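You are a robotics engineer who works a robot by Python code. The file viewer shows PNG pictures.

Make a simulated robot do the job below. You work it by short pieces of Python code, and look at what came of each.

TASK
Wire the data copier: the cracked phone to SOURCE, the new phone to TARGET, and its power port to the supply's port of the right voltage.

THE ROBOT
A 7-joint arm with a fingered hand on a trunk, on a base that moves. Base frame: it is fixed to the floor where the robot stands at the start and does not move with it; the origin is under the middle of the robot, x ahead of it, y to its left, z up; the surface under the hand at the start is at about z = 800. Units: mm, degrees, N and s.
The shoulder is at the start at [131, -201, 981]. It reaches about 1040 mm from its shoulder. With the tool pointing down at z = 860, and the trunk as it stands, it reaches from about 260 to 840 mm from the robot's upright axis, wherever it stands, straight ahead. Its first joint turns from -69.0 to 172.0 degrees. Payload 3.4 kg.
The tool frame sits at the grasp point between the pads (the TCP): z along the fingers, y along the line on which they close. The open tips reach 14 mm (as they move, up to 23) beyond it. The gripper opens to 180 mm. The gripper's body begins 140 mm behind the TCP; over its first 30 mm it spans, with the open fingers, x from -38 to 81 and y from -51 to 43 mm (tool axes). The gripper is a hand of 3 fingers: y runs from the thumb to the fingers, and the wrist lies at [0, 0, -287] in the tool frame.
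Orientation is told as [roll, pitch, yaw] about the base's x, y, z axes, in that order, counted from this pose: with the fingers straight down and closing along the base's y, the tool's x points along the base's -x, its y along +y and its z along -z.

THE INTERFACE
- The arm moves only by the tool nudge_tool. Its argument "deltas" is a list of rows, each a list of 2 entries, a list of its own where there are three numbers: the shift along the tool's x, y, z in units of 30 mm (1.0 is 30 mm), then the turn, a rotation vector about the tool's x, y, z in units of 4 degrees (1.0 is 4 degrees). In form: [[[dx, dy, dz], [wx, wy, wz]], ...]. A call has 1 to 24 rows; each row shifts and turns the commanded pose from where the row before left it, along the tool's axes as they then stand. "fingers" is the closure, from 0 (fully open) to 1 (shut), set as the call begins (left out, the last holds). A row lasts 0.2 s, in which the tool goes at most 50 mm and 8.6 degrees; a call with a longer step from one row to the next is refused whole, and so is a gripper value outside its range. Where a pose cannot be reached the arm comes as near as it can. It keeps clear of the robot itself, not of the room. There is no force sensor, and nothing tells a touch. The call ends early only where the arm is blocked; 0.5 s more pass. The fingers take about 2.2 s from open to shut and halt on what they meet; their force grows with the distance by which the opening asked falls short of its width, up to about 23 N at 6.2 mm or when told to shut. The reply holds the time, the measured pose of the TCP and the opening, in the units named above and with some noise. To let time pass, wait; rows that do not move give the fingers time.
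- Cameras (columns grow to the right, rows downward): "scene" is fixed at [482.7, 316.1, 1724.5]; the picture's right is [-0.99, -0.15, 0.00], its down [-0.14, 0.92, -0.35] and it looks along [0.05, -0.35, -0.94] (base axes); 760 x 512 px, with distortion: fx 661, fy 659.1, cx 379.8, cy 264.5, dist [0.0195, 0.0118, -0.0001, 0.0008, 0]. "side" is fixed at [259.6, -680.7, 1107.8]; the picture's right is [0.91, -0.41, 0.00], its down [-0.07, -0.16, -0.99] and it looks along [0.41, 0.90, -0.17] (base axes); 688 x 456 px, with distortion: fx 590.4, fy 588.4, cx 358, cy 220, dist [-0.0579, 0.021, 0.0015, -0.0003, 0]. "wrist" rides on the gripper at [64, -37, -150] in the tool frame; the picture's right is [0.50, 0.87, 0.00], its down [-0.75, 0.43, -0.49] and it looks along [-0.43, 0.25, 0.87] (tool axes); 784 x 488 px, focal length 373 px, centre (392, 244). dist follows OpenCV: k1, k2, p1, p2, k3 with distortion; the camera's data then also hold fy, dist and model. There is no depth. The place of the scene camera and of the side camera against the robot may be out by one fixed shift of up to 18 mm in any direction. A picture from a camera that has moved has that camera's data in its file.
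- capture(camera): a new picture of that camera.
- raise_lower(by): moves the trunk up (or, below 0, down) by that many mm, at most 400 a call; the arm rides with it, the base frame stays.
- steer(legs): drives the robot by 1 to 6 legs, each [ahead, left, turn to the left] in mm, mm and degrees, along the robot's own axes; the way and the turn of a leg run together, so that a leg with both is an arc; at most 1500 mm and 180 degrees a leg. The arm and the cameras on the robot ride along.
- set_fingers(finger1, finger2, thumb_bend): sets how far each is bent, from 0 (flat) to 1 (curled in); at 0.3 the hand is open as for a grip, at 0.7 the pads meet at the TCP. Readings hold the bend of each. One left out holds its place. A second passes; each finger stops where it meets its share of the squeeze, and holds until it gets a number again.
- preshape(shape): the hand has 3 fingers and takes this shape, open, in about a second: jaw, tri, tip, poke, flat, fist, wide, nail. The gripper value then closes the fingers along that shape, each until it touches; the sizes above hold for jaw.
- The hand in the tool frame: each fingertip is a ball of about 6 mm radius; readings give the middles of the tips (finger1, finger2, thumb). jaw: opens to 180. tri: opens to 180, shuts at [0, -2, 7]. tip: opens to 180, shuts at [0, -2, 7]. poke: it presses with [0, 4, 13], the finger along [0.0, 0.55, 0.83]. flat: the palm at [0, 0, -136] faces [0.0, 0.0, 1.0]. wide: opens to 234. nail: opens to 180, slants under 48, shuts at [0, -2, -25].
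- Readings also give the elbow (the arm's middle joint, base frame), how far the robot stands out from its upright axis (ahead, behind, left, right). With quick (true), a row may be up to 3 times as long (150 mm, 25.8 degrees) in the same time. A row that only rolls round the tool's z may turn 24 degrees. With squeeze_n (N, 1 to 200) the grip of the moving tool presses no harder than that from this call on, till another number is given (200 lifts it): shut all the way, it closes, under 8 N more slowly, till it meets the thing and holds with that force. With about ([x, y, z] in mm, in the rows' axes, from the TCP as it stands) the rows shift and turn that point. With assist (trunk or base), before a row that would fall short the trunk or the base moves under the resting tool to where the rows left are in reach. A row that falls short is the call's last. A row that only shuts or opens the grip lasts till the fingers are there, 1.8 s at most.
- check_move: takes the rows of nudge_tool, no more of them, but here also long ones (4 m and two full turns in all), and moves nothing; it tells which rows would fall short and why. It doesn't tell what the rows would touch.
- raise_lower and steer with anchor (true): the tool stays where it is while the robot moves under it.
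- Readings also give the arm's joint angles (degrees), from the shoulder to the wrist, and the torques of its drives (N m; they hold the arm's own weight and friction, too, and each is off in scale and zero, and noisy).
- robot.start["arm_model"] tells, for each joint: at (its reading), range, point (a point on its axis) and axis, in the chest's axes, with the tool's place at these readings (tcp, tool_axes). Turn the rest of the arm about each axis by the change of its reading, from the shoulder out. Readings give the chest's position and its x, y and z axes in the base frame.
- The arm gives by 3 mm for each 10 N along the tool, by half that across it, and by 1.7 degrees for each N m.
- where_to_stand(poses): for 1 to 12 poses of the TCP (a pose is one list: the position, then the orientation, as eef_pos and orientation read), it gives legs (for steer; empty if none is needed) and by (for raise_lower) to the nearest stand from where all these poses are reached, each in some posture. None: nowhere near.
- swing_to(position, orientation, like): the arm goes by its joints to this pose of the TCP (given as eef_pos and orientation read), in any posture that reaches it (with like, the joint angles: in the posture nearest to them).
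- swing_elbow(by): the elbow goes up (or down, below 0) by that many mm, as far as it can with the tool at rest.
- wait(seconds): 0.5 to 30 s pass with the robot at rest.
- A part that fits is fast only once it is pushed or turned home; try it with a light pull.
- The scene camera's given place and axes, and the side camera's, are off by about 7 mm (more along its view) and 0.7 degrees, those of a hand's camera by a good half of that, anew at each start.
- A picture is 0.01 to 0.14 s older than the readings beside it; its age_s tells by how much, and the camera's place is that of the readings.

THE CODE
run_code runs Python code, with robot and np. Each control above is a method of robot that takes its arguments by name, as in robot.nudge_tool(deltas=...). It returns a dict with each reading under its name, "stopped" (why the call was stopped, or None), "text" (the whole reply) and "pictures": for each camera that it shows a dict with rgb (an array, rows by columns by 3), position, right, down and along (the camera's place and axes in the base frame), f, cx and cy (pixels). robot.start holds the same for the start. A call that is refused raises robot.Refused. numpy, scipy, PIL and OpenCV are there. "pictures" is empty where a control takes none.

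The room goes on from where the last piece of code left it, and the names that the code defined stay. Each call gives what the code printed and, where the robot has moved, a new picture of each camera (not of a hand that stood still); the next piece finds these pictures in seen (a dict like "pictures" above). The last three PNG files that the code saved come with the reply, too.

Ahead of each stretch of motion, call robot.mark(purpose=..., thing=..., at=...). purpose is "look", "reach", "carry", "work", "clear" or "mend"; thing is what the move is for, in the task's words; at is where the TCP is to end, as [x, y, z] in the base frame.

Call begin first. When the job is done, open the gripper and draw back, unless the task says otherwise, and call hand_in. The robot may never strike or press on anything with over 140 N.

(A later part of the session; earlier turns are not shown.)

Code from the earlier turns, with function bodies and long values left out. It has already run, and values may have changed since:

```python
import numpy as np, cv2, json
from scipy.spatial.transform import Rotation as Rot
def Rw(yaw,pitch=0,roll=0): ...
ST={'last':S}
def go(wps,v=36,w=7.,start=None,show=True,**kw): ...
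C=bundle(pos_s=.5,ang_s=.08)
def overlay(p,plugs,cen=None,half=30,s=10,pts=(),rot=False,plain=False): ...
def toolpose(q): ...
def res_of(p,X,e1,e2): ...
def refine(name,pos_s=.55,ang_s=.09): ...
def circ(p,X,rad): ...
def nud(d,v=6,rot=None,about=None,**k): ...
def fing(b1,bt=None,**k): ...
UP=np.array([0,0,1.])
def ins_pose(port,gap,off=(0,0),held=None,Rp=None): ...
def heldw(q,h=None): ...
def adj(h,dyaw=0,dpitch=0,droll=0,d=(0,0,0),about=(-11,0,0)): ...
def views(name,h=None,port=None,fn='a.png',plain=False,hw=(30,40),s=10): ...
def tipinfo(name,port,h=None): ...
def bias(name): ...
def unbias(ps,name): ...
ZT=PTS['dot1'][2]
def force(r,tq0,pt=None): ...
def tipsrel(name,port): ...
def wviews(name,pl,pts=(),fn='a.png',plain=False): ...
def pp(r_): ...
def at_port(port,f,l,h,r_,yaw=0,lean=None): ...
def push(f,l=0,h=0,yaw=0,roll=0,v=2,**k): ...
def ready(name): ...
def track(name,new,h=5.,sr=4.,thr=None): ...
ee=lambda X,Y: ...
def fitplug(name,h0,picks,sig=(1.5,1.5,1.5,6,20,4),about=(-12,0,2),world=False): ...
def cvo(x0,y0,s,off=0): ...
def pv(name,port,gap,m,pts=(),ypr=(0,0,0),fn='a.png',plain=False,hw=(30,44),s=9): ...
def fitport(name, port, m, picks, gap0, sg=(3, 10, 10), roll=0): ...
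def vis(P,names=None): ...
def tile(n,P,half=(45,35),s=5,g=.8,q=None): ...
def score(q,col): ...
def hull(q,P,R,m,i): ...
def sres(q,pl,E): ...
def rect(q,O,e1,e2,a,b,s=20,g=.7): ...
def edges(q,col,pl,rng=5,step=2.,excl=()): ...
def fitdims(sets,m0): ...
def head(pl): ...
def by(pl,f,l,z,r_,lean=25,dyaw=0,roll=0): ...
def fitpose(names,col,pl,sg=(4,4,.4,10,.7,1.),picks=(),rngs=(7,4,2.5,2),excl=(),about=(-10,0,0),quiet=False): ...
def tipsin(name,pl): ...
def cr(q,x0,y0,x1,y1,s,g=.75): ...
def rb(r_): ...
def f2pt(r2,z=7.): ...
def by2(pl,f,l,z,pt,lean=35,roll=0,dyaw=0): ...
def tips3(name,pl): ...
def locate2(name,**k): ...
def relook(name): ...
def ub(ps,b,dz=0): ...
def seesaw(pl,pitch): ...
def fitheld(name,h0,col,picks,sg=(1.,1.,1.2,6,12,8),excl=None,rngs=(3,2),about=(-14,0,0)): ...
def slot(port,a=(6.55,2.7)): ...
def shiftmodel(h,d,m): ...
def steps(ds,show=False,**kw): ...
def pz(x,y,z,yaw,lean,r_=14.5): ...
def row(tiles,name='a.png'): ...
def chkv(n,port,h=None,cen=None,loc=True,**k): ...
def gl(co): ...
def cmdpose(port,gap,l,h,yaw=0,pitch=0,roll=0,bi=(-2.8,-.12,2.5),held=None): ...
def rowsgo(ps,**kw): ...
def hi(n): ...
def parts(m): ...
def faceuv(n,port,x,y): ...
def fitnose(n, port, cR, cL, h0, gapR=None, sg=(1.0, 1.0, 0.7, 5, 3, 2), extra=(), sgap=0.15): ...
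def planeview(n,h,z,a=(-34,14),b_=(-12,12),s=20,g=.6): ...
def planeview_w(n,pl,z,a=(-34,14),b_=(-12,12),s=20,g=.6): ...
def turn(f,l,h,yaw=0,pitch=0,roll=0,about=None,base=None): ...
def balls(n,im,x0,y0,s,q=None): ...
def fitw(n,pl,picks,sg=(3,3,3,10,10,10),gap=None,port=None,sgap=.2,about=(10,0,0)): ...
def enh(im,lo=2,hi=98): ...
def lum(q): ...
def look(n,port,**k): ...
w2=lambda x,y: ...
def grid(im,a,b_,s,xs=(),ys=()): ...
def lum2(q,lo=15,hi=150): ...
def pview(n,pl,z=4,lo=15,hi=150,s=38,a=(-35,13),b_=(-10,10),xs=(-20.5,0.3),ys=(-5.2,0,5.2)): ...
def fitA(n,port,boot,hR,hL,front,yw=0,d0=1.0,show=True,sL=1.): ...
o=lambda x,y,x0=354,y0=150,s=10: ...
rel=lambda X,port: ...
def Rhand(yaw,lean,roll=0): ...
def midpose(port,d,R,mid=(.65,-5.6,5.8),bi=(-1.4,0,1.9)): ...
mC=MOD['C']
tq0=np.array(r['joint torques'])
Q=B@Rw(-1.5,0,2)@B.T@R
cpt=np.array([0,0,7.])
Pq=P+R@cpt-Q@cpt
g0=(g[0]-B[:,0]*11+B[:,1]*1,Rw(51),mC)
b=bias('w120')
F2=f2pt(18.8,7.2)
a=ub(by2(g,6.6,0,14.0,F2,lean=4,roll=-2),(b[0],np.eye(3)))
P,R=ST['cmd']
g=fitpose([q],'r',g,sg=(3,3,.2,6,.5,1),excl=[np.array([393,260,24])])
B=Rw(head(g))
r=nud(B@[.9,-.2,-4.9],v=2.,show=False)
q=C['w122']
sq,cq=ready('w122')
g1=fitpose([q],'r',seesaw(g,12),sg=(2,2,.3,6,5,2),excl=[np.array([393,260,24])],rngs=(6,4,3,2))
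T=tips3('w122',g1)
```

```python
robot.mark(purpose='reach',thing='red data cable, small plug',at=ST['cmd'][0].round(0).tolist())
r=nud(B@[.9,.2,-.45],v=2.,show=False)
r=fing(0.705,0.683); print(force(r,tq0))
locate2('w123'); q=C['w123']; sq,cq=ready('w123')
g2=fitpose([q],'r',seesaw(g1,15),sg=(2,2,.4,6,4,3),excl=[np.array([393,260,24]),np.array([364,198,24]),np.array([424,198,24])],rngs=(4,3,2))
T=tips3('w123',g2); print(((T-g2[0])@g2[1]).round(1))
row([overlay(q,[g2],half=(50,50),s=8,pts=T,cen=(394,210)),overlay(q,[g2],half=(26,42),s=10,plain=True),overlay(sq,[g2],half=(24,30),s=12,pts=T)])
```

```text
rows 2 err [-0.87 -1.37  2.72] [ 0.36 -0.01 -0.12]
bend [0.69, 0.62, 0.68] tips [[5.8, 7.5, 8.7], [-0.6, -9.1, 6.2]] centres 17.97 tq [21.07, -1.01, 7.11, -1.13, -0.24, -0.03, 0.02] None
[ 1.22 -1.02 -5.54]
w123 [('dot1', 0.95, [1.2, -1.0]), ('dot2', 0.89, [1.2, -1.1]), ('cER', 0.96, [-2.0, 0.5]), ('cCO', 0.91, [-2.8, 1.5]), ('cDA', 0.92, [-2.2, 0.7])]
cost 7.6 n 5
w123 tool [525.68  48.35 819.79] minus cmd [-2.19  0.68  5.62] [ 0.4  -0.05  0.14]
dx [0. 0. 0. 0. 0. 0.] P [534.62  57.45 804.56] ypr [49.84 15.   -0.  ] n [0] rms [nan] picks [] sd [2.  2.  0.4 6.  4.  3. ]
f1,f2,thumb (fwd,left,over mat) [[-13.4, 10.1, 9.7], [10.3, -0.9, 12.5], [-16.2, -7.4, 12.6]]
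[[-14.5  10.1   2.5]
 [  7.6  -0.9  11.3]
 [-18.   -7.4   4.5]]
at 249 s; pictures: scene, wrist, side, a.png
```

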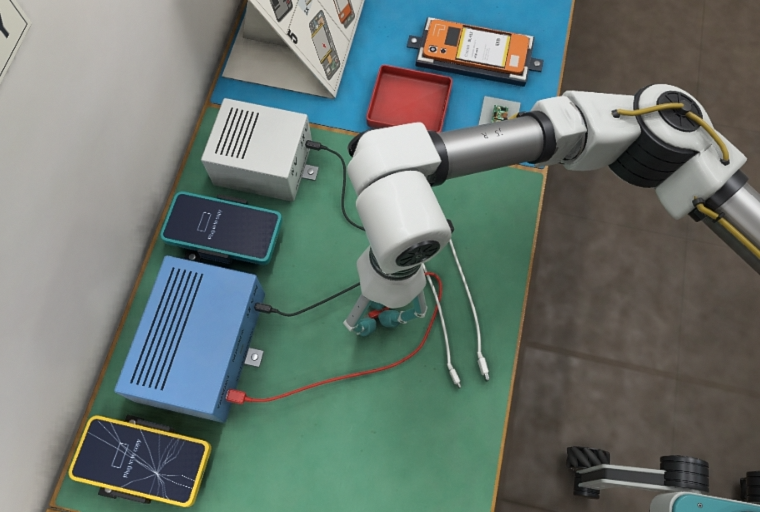

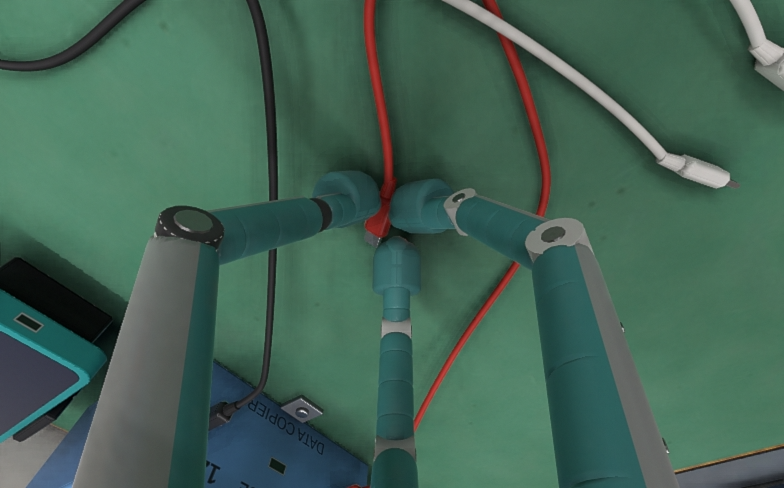

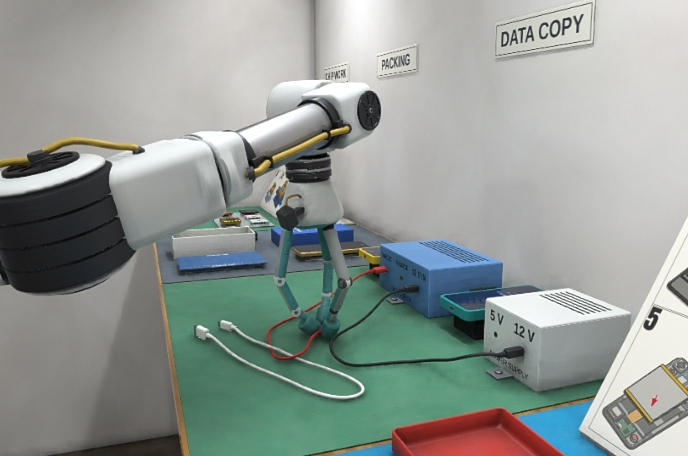

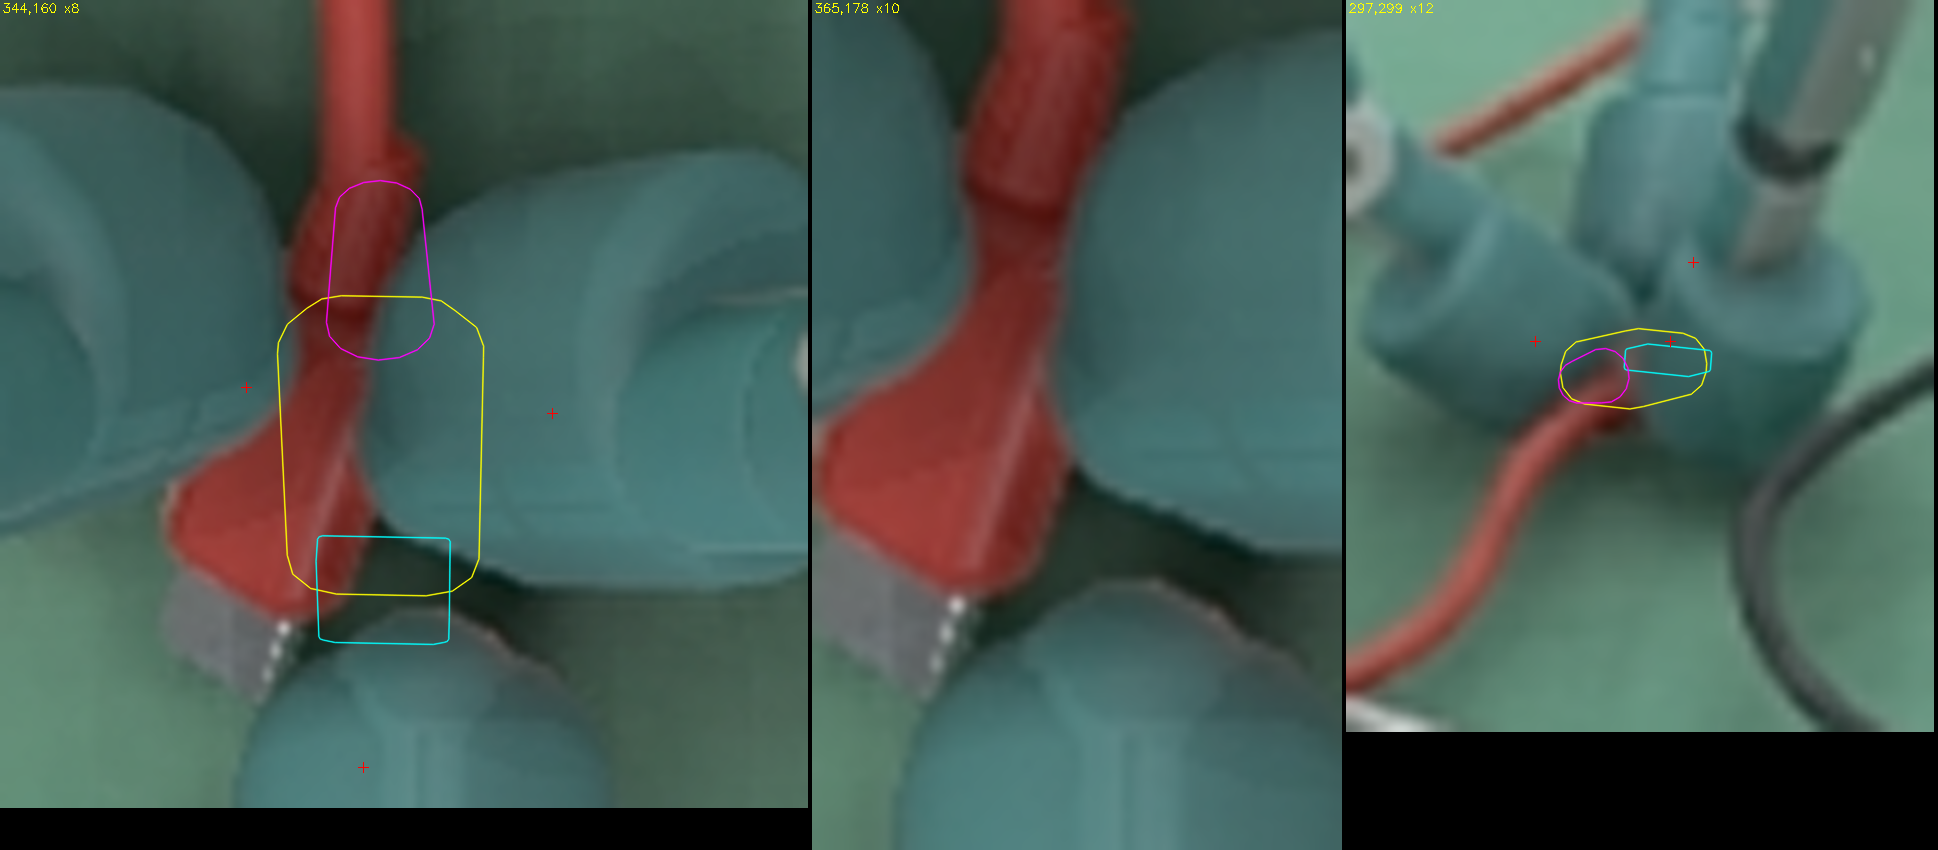

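```python
w=cvo(344,160,8); sd=cvo(297,299,12,1346)
g0=(g1[0]+B@[0,-5,1],Rw(head(g1)-20,5,15),mC)
pk=[('w123',(6.3,-4.0,1.),w(162,622),.7),('w123',(6.3,4.0,1.),w(262,690),.7),('w123',(-1,3.8,3.5),w(300,595),.7),('w123',(-10,3.8,3.5),w(345,452),1.),('w123',(-29.3,0,0),w(385,150),1.),('w123',(-19.6,0,2.6),w(325,310),1.),(sq,(-26,0,0),sd(1600,405),1.5),('w123',(-2,-5.8,0),w(165,520),1.)]
g2=fitw('w123',g0,pk,sg=(4,4,3,15,12,20),about=(-10,0,0))
print(g2[0]-[0,0,ZT],Rot.from_matrix(g2[1]).as_euler('ZYX',degrees=True))
T=tips3('w123',g2); print(((T-g2[0])@g2[1]).round(1))
row([overlay(q,[g2],half=(40,50),s=9,pts=T,cen=(388,210)),overlay(sq,[g2],half=(24,30),s=12,pts=T),overlay(cq,[g2],half=(20,25),s=14,pts=T)])
```

```text
[541.08  52.04   5.5 ] [32.46 -1.99 11.23]
f1,f2,thumb (fwd,left,over mat) [[-18.3, 13.6, 9.7], [7.5, 10.3, 12.5], [-15.8, -3.9, 12.6]]
[[-18.2  14.3   2.1]
 [  7.8  11.4   4.6]
 [-15.6  -2.4   8.2]]
at 249 s; pictures: a.png
```

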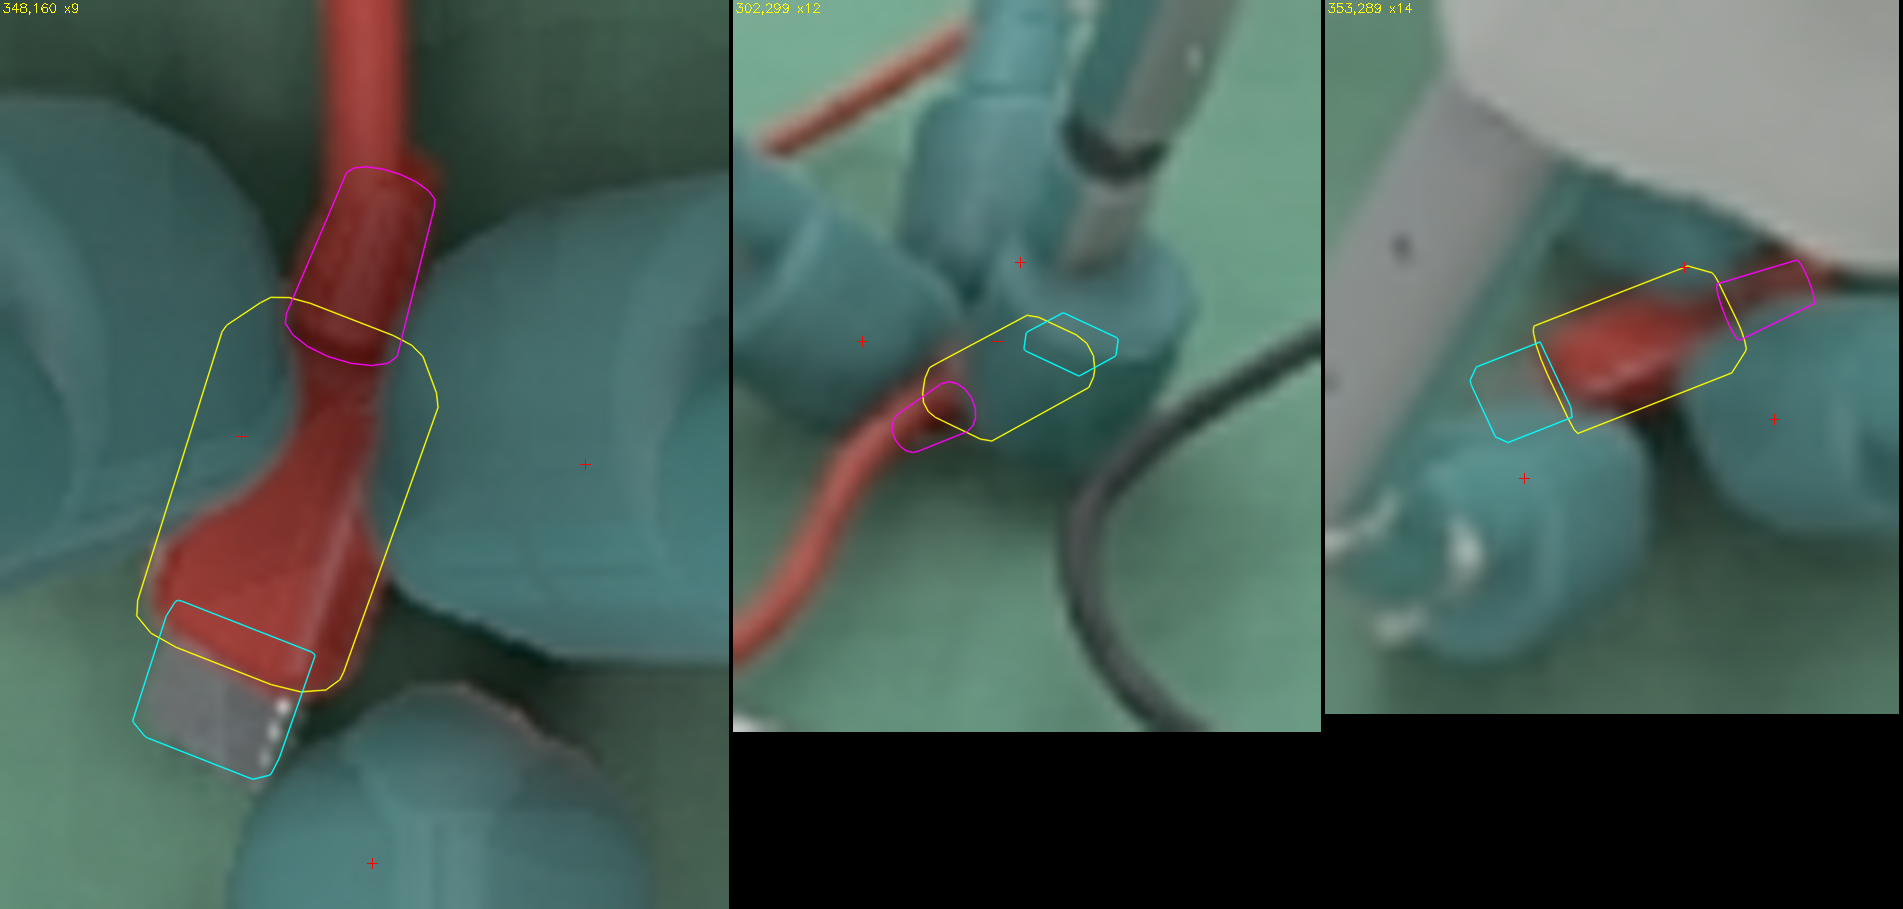

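```python
robot.mark(purpose='mend',thing='red data cable, small plug: regrip',at=(ST['cmd'][0]+UP*9).round(0).tolist())
r=nud(UP*9,v=4.,show=False)
r=robot.set_fingers(finger1=0.655,thumb_bend=0.655,finger2=0.668); ST['last']=r; print(r['fingertips'])
locate2('w124'); q=C['w124']; sq,cq=ready('w124')
g0=(np.r_[g2[0][:2],ZT+3.7],Rw(head(g2)+5),mC)
row([overlay(q,[g0],half=(50,55),s=8,cen=(390,210)),overlay(sq,[g0],half=(30,30),s=12)])
```

```text
rows 5 err [-2.07  0.73  0.12] [ 0.36 -0.01 -0.02]
[[14.5, 8.6, 7.9], [-13.4, 7.5, 8.0], [0.2, -18.1, 6.4]]
w124 [('psrc', 0.98, [-1.6, -0.4]), ('dot1', 0.94, [0.9, 0.4]), ('c12', 0.98, [0.6, -0.7]), ('cER', 0.96, [0.4, -0.5]), ('cCO', 0.91, [-0.3, 0.4]), ('cDA', 0.92, [0.3, -0.4])]
cost 29.7 n 6
w124 tool [526.2   48.63 824.52] minus cmd [-1.66  0.96  1.35] [ 0.29 -0.05  0.05]
at 251 s; pictures: scene, wrist, side, a.png
```

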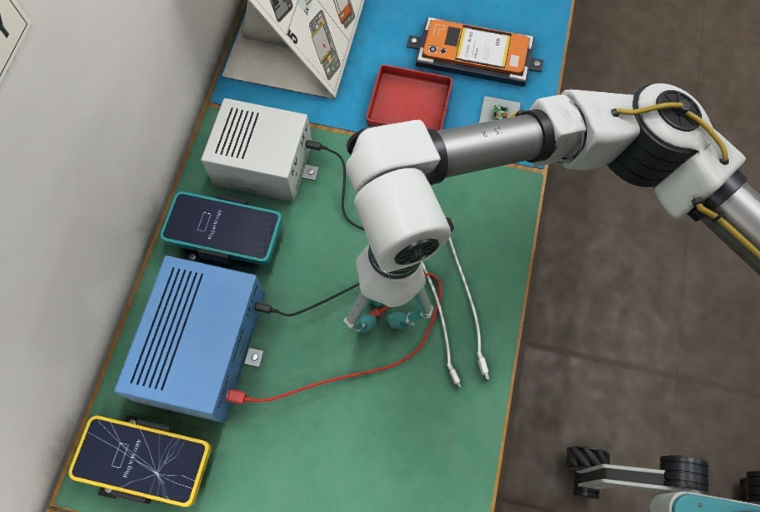

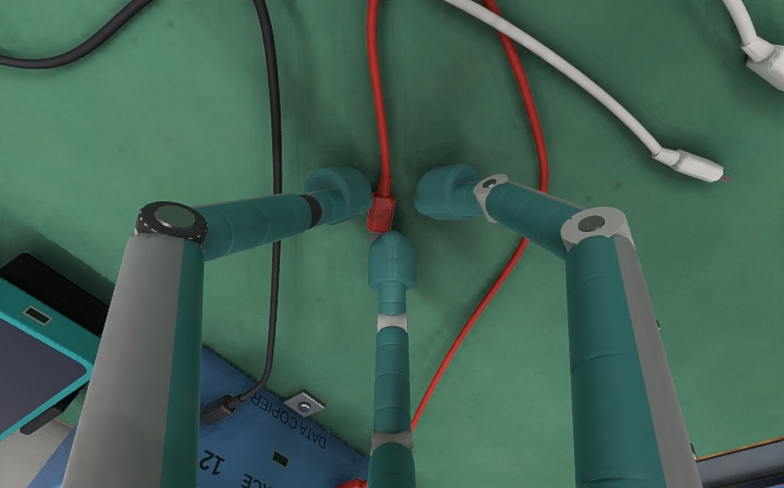

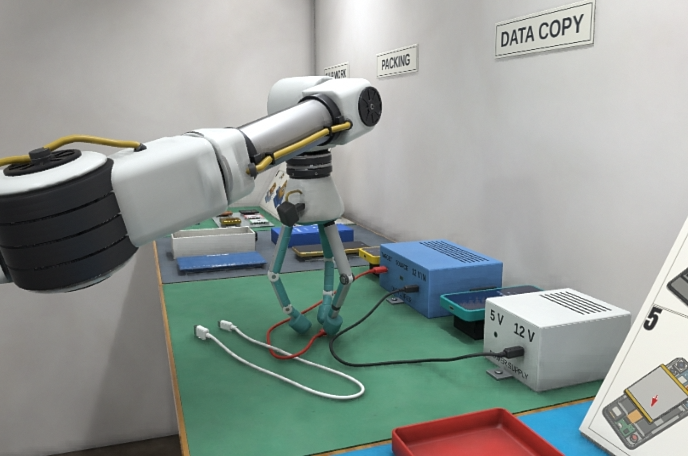

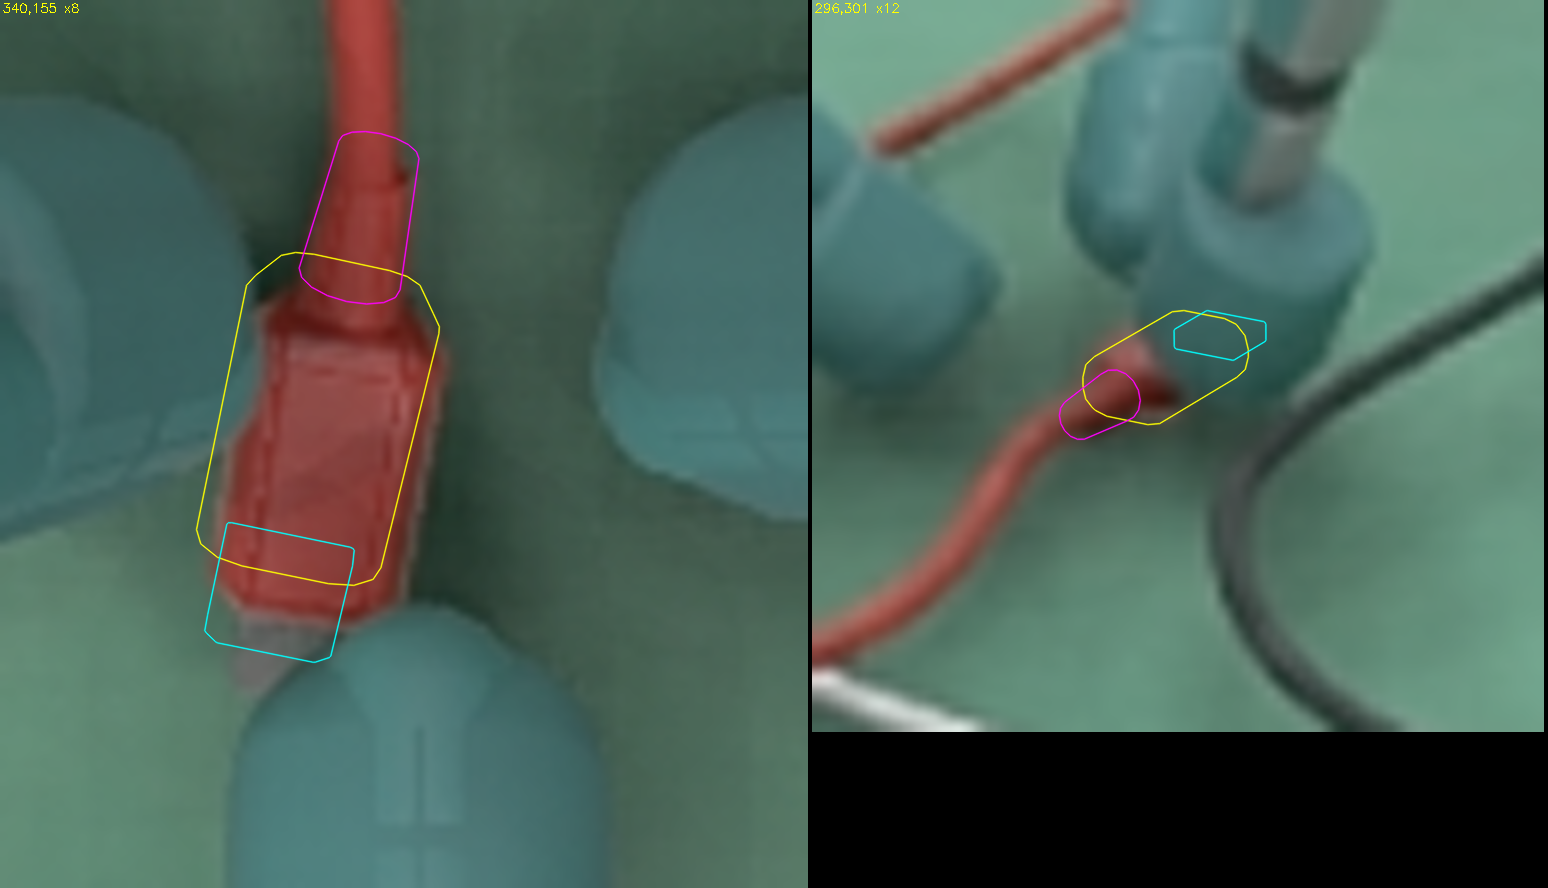

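```python
g0=(g0[0]+Rw(head(g0))@[2.5,1.2,0],Rw(head(g0)+4),mC)
g=fitpose([q],'r',g0,sg=(4,3,.2,6,.5,1),excl=[np.array([392,254,24]),np.array([348,198,25])],rngs=(5,4,3,2))
B=Rw(head(g)); T=tips3('w124',g)
F2=f2pt(14.2,7.)
a=by2(g,5.5,0,13.4,F2,lean=5,roll=-.5); a=(a[0]+np.array([1.9,.1,-1.9]),a[1])
print((a[0]-ST['cmd'][0])@B)
r=go([a],v=2.5,w=2.5,show=False); tq0=np.array(r['joint torques'])
locate2('w125'); q=C['w125']; sq,cq=ready('w125')
g=fitpose([q],'r',g,sg=(3,3,.2,6,.5,1),excl=[np.array([393,254,24])]); T=tips3('w125',g)
def nomtips(n,pl,rs):
    P,R=toolpose(C[n]); L=np.array([[.866*rs[0],.5*rs[0],7],[-.866*rs[1],.5*rs[1],7],[0,-rs[2],7.]]); T=P+L@R.T
    d=(T-pl[0])@Rw(head(pl)); d[:,2]=T[:,2]-ZT; print('nominal',d.round(1).tolist(),'in plug',((T-pl[0])@pl[1]).round(1).tolist()); return T
T=nomtips('w125',g,(17.8,14.2,17.8))
row([overlay(q,[g],half=(50,50),s=8,pts=T,cen=(394,210)),overlay(sq,[g],half=(24,30),s=12,pts=T)])
```

```text
dx [-0.2   0.44  0.    0.08 -0.01 -0.01] P [541.88  54.72 804.7 ] ypr [41.53 -0.01 -0.01] n [26] rms [0.35] picks [] sd [0.49 0.15 0.2  0.95 0.5  1.  ]
f1,f2,thumb (fwd,left,over mat) [[-25.5, 19.0, 14.6], [0.0, 7.8, 16.7], [-22.1, -11.1, 17.0]]
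[ 7.39 -5.15 -4.94]
rows 7 err [0.59 0.38 0.27] [0.19 0.22 0.25]
w125 [('dot1', 0.94, [0.7, 0.1]), ('dot2', 0.9, [0.7, -0.0]), ('cER', 0.95, [-0.1, -1.1]), ('cCO', 0.92, [-0.8, -0.2]), ('cDA', 0.93, [-0.2, -0.9]), ('dot4', 0.86, [0.4, 0.0])]
cost 8.5 n 6
w125 tool [535.63  48.3  819.66] minus cmd [-1.18 -0.42  1.43] [0.17 0.19 0.35]
dx [-0.14  0.25  0.01  1.12 -0.01 -0.03] P [541.47  54.95 804.71] ypr [42.65 -0.02 -0.05] n [40] rms [0.39] picks [] sd [0.39 0.1  0.2  0.72 0.5  1.  ]
f1,f2,thumb (fwd,left,over mat) [[-17.5, 14.2, 10.6], [7.2, -1.4, 12.0], [-17.6, -16.4, 11.6]]
nominal [[-16.9, 14.6, 10.9], [5.9, -1.2, 12.9], [-17.3, -16.3, 11.0]] in plug [[-16.9, 14.5, 7.2], [5.9, -1.2, 9.2], [-17.3, -16.3, 7.3]]
at 253 s; pictures: scene, wrist, side, a.png
```

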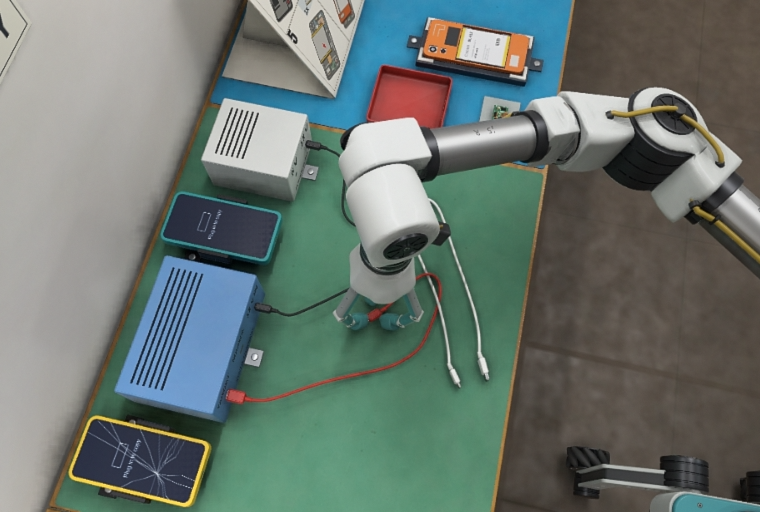

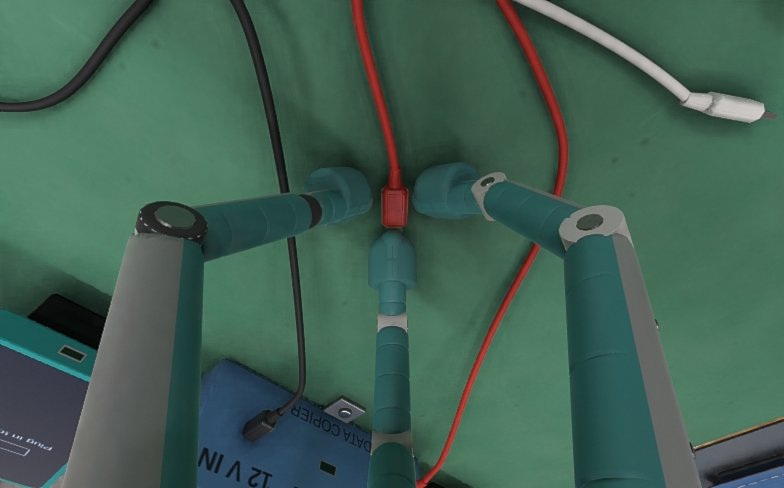

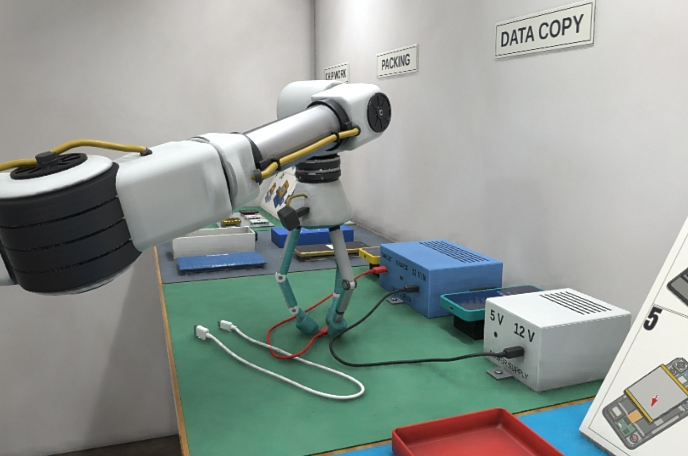

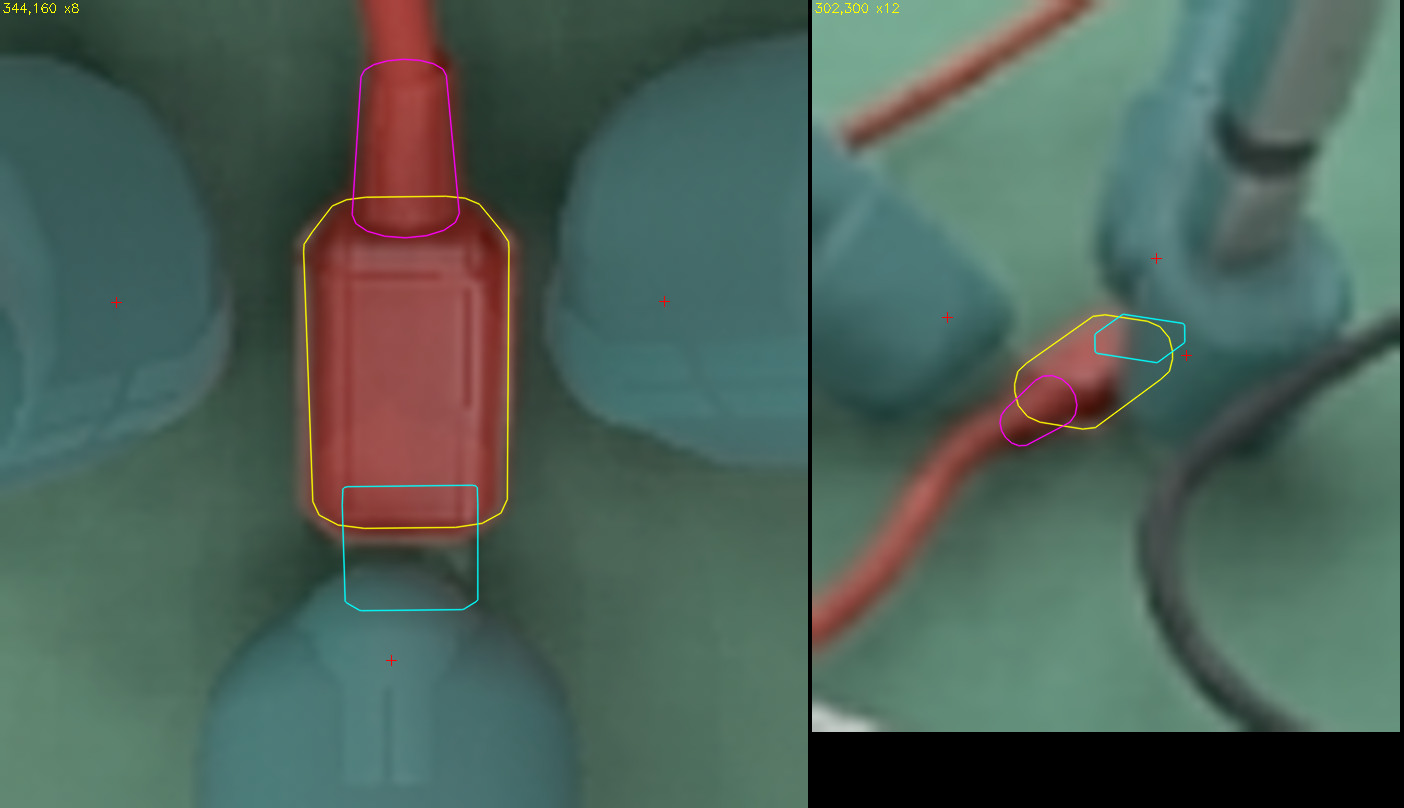

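```python
B=Rw(head(g))
r=nud(B@[.9,1.1,-4.05],v=2.,show=False); print(force(r,tq0),r['fingertips'])
locate2('w126'); q=C['w126']; sq,cq=ready('w126')
g1=fitpose([q],'r',seesaw(g,14),sg=(2,2,.3,6,5,2),excl=[np.array([393,255,24])],rngs=(6,4,3,2))
T=nomtips('w126',g1,(17.8,14.5,17.8)); nomtips('w126',g1,(7,14.5,9))
row([overlay(q,[g1],half=(50,50),s=8,pts=T,cen=(394,210)),overlay(q,[g1],half=(26,42),s=10,plain=True),overlay(sq,[g1],half=(24,30),s=12,pts=T)])
```

```text
rows 5 err [-1.63  0.16  1.12] [0.19 0.22 0.25]
[-0.25 -0.13 -2.06] [[15.8, 8.3, 7.2], [-13.7, 8.7, 7.5], [0.2, -18.1, 6.4]]
w126 [('dot1', 0.95, [0.5, -0.5]), ('dot2', 0.9, [0.5, -0.6]), ('cER', 0.96, [-0.6, -0.6]), ('cCO', 0.93, [-1.3, 0.4]), ('cDA', 0.92, [-0.6, -0.4])]
cost 6.0 n 5
w126 tool [534.44  49.8  815.77] minus cmd [-2.29 -0.34  1.59] [0.19 0.19 0.24]
dx [-0.36 -1.64 -0.06 -0.42  0.01 -0.02] P [543.02  54.05 804.51] ypr [42.23 14.01 -0.02] n [26] rms [0.59] picks [] sd [0.91 0.13 0.31 1.11 4.94 1.99]
nominal [[-17.4, 18.1, 7.0], [5.8, 2.5, 9.1], [-17.6, -12.8, 7.1]] in plug [[-17.7, 18.1, -0.8], [4.3, 2.5, 6.8], [-17.9, -12.8, -0.8]]
nominal [[-12.0, 8.7, 7.5], [5.8, 2.5, 9.1], [-13.2, -5.2, 7.4]] in plug [[-12.6, 8.7, 0.9], [4.3, 2.5, 6.8], [-13.7, -5.2, 0.6]]
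at 255 s; pictures: scene, wrist, side, a.png
```

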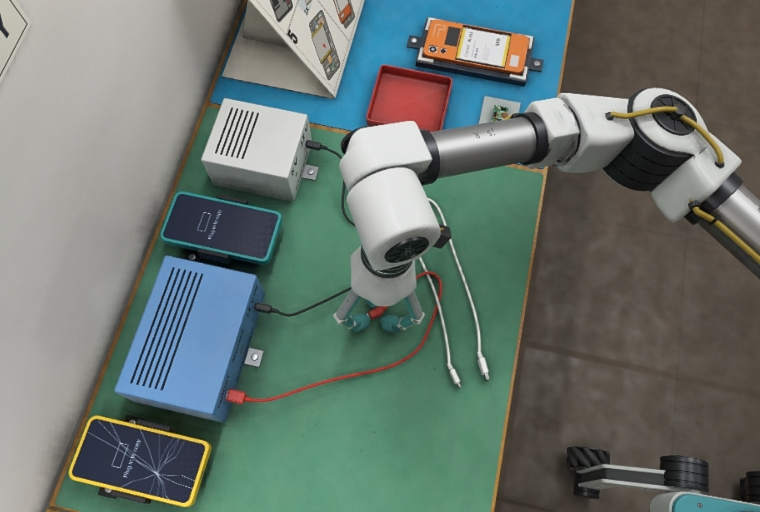

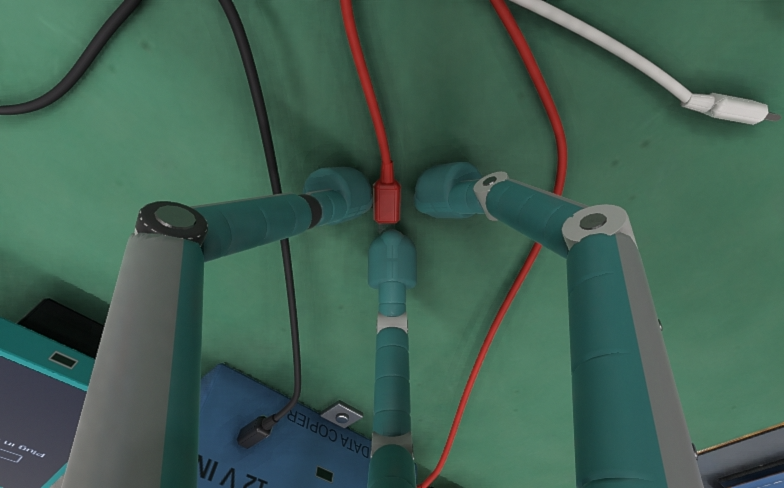

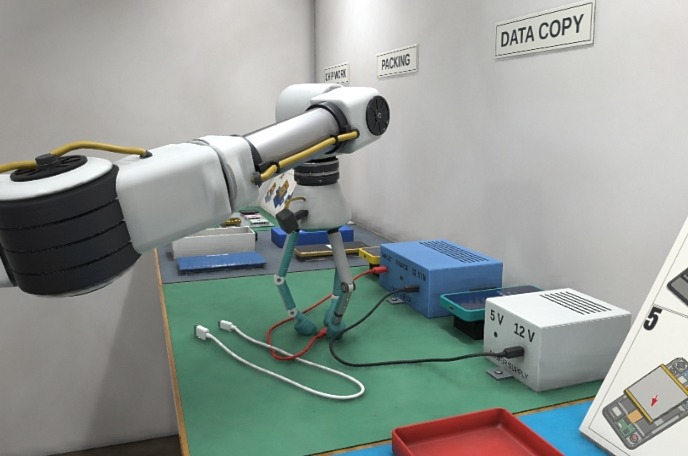

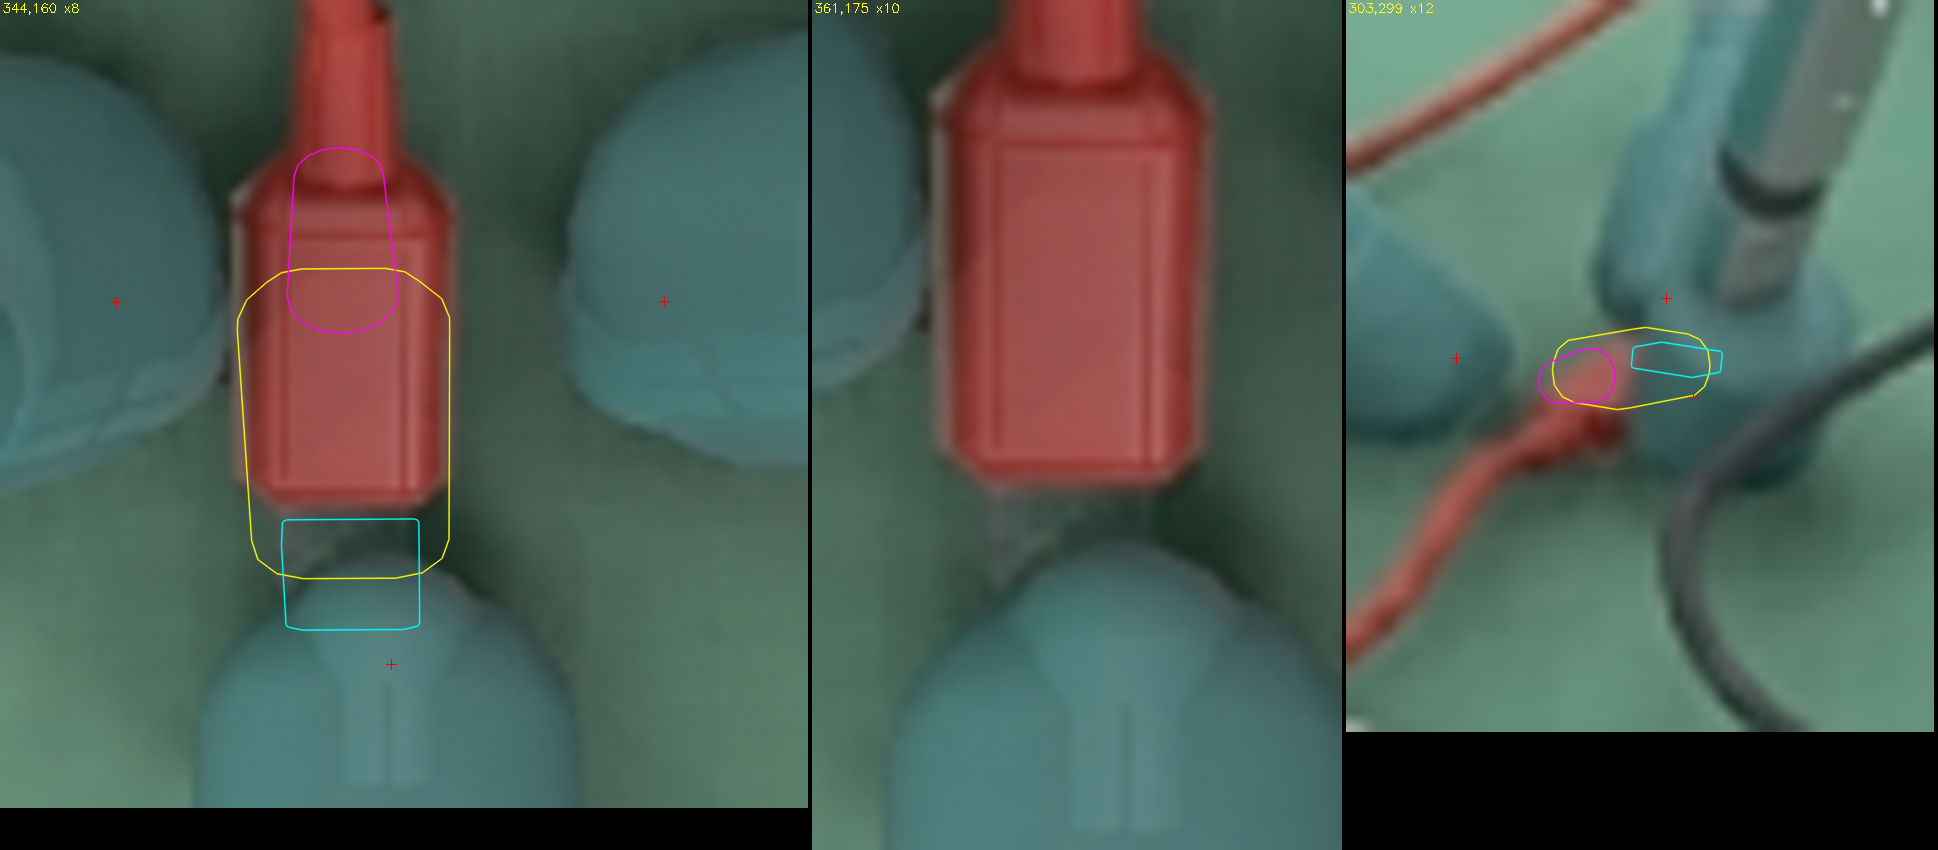

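```python
g0=(np.r_[g1[0][:2],ZT+3.7]-B[:,0]*4,Rw(42),mC)
g=fitpose([q],'r',g0,sg=(4,3,.2,6,.5,1),excl=[np.array([393,254,24])],rngs=(6,4,3,2))
B=Rw(head(g)); nomtips('w126',g,(17.8,14.2,17.8))
a=by2(g,5.6,0,13.8,F2,lean=8,roll=-.5); a=(a[0]+np.array([1.7,.3,-1.9]),a[1])
P,R=ST['cmd']; print((a[0]-P)@B)
robot.mark(purpose='mend',thing='red data cable, small plug: tip its rear up again',at=a[0].round(0).tolist())
r=go([(P+UP*5.5,R),a],v=2.8,w=1.5,show=False); tq0=np.array(r['joint torques'])
locate2('w127'); q=C['w127']; sq,cq=ready('w127')
g=fitpose([q],'r',g,sg=(3,3,.2,6,.5,1),excl=[np.array([393,254,24])]); T=nomtips('w127',g,(17.8,14.2,17.8))
row([overlay(q,[g],half=(50,50),s=8,pts=T,cen=(394,210)),overlay(sq,[g],half=(24,30),s=12,pts=T)])
```

```text
dx [-0.58  0.01 -0.01  0.    0.01 -0.01] P [539.64  50.96 804.68] ypr [42.    0.01 -0.01] n [43] rms [0.39] picks [] sd [0.33 0.1  0.2  0.69 0.5  1.  ]
nominal [[-12.8, 18.0, 7.0], [10.1, 2.5, 9.0], [-13.0, -12.8, 7.1]] in plug [[-12.8, 18.0, 3.3], [10.1, 2.5, 5.4], [-13.0, -12.8, 3.4]]
[-5.26 -2.2   3.67]
rows 7 err [-0.6   1.02 -0.05] [ 0.14 -0.1  -0.5 ]
w127 [('psrc', 0.98, [-2.7, -0.0]), ('dot1', 0.94, [1.1, -0.3]), ('dot2', 0.9, [1.0, -0.3]), ('cV', 0.99, [-0.4, -0.4]), ('cER', 0.96, [-0.6, -0.3]), ('cCO', 0.93, [-1.4, 0.9]), ('cDA', 0.91, [-0.8, 0.1])]
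cost 28.1 n 7
w127 tool [532.16  45.49 819.02] minus cmd [-2.14  0.51  1.17] [ 0.12 -0.16 -0.26]
dx [ 0.11  0.3   0.01  1.49 -0.01 -0.01] P [539.35  51.45 804.69] ypr [43.49  0.   -0.03] n [40] rms [0.31] picks [] sd [0.41 0.1  0.2  0.7  0.5  1.  ]
nominal [[-16.7, 16.2, 9.7], [5.7, 0.1, 13.1], [-17.6, -14.6, 10.0]] in plug [[-16.7, 16.2, 6.0], [5.7, 0.1, 9.4], [-17.6, -14.6, 6.3]]
at 257 s; pictures: scene, wrist, side, a.png
```

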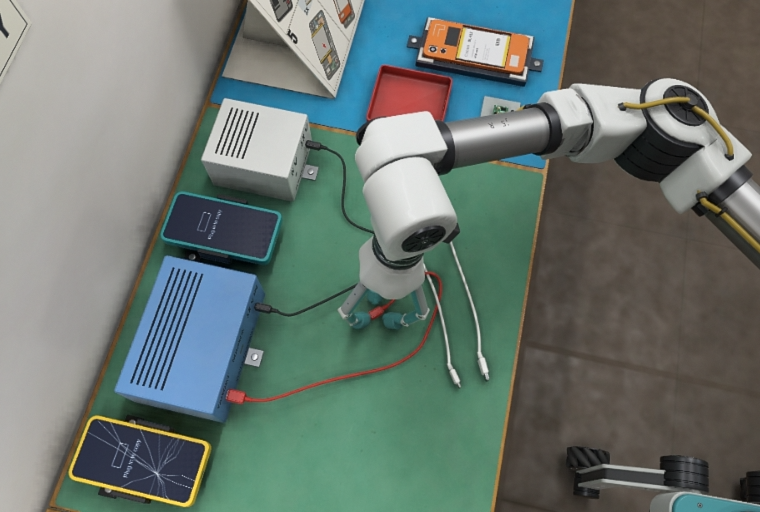

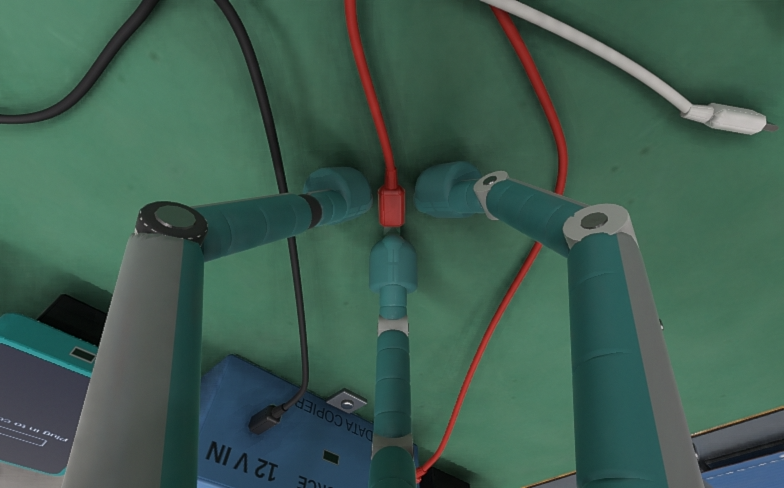

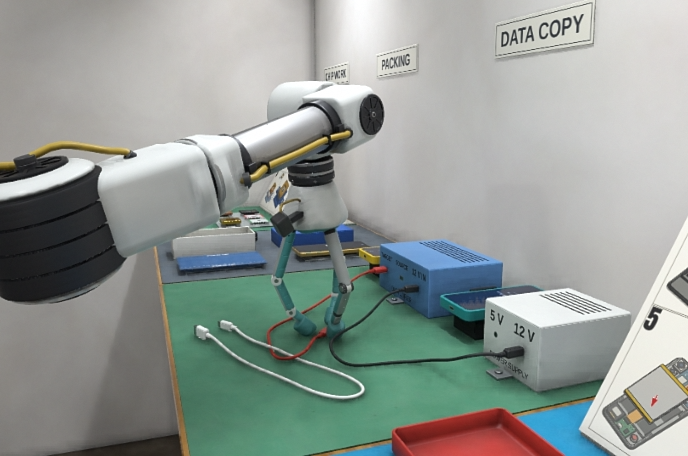

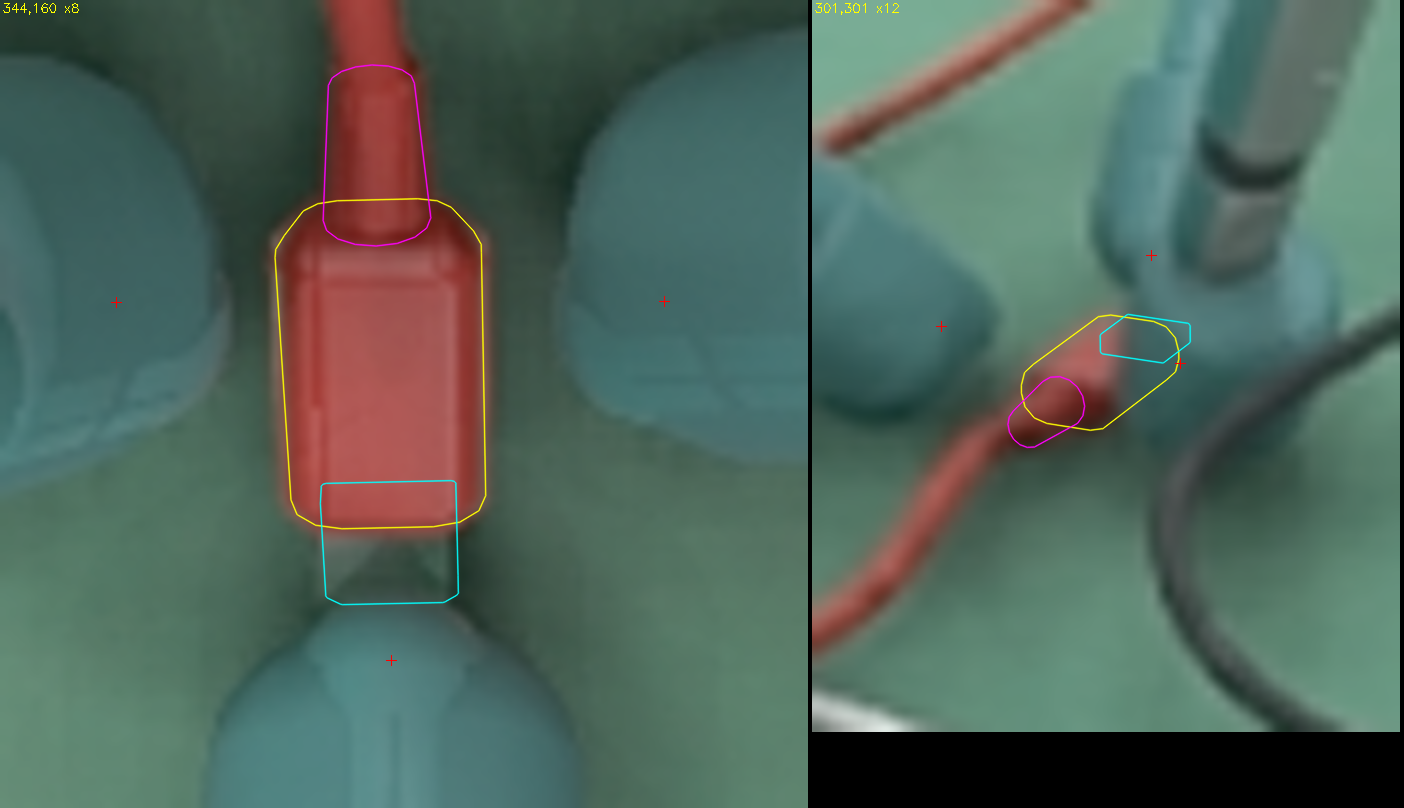

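```python
print(ST['last']['fingertips'])
r=robot.wait(seconds=.6); ST['last']=r; print(r['fingertips'],r['bend'])
def balltop(q,x=393):
    im=q['rgb'][220:250,x-2:x+3].astype(float).mean(1); s=im[:,2]-im[:,0]
    return s.round(0).tolist()
locate2('w128'); q=C['w128']; sq,cq=ready('w128')
T=nomtips('w128',g,(17.8,14.2,17.8))
row([overlay(q,[g],half=(50,50),s=8,pts=T,cen=(394,210)),overlay(sq,[g],half=(24,30),s=12,pts=T)])
```

```text
[[16.7, 8.7, 6.9], [-14.8, 8.0, 6.3], [0.2, -18.1, 6.4]]
[[16.7, 8.7, 6.9], [-14.8, 8.0, 6.3], [0.2, -18.1, 6.4]] [0.65, 0.66, 0.64]
w128 [('psrc', 0.98, [-2.9, -0.1]), ('dot1', 0.94, [1.3, -0.1]), ('dot2', 0.89, [1.3, -0.1]), ('cV', 0.99, [-0.5, -0.4]), ('cER', 0.95, [-0.8, -0.3]), ('cCO', 0.92, [-1.7, 0.8]), ('cDA', 0.92, [-1.1, -0.0])]
cost 29.5 n 7
w128 tool [531.99  45.64 819.07] minus cmd [-2.31  0.66  1.22] [ 0.22 -0.18 -0.18]
nominal [[-16.7, 16.4, 9.7], [5.7, 0.4, 13.2], [-17.6, -14.4, 10.0]] in plug [[-16.7, 16.4, 6.1], [5.7, 0.4, 9.5], [-17.6, -14.4, 6.3]]
at 258 s; pictures: scene, wrist, side, a.png
```

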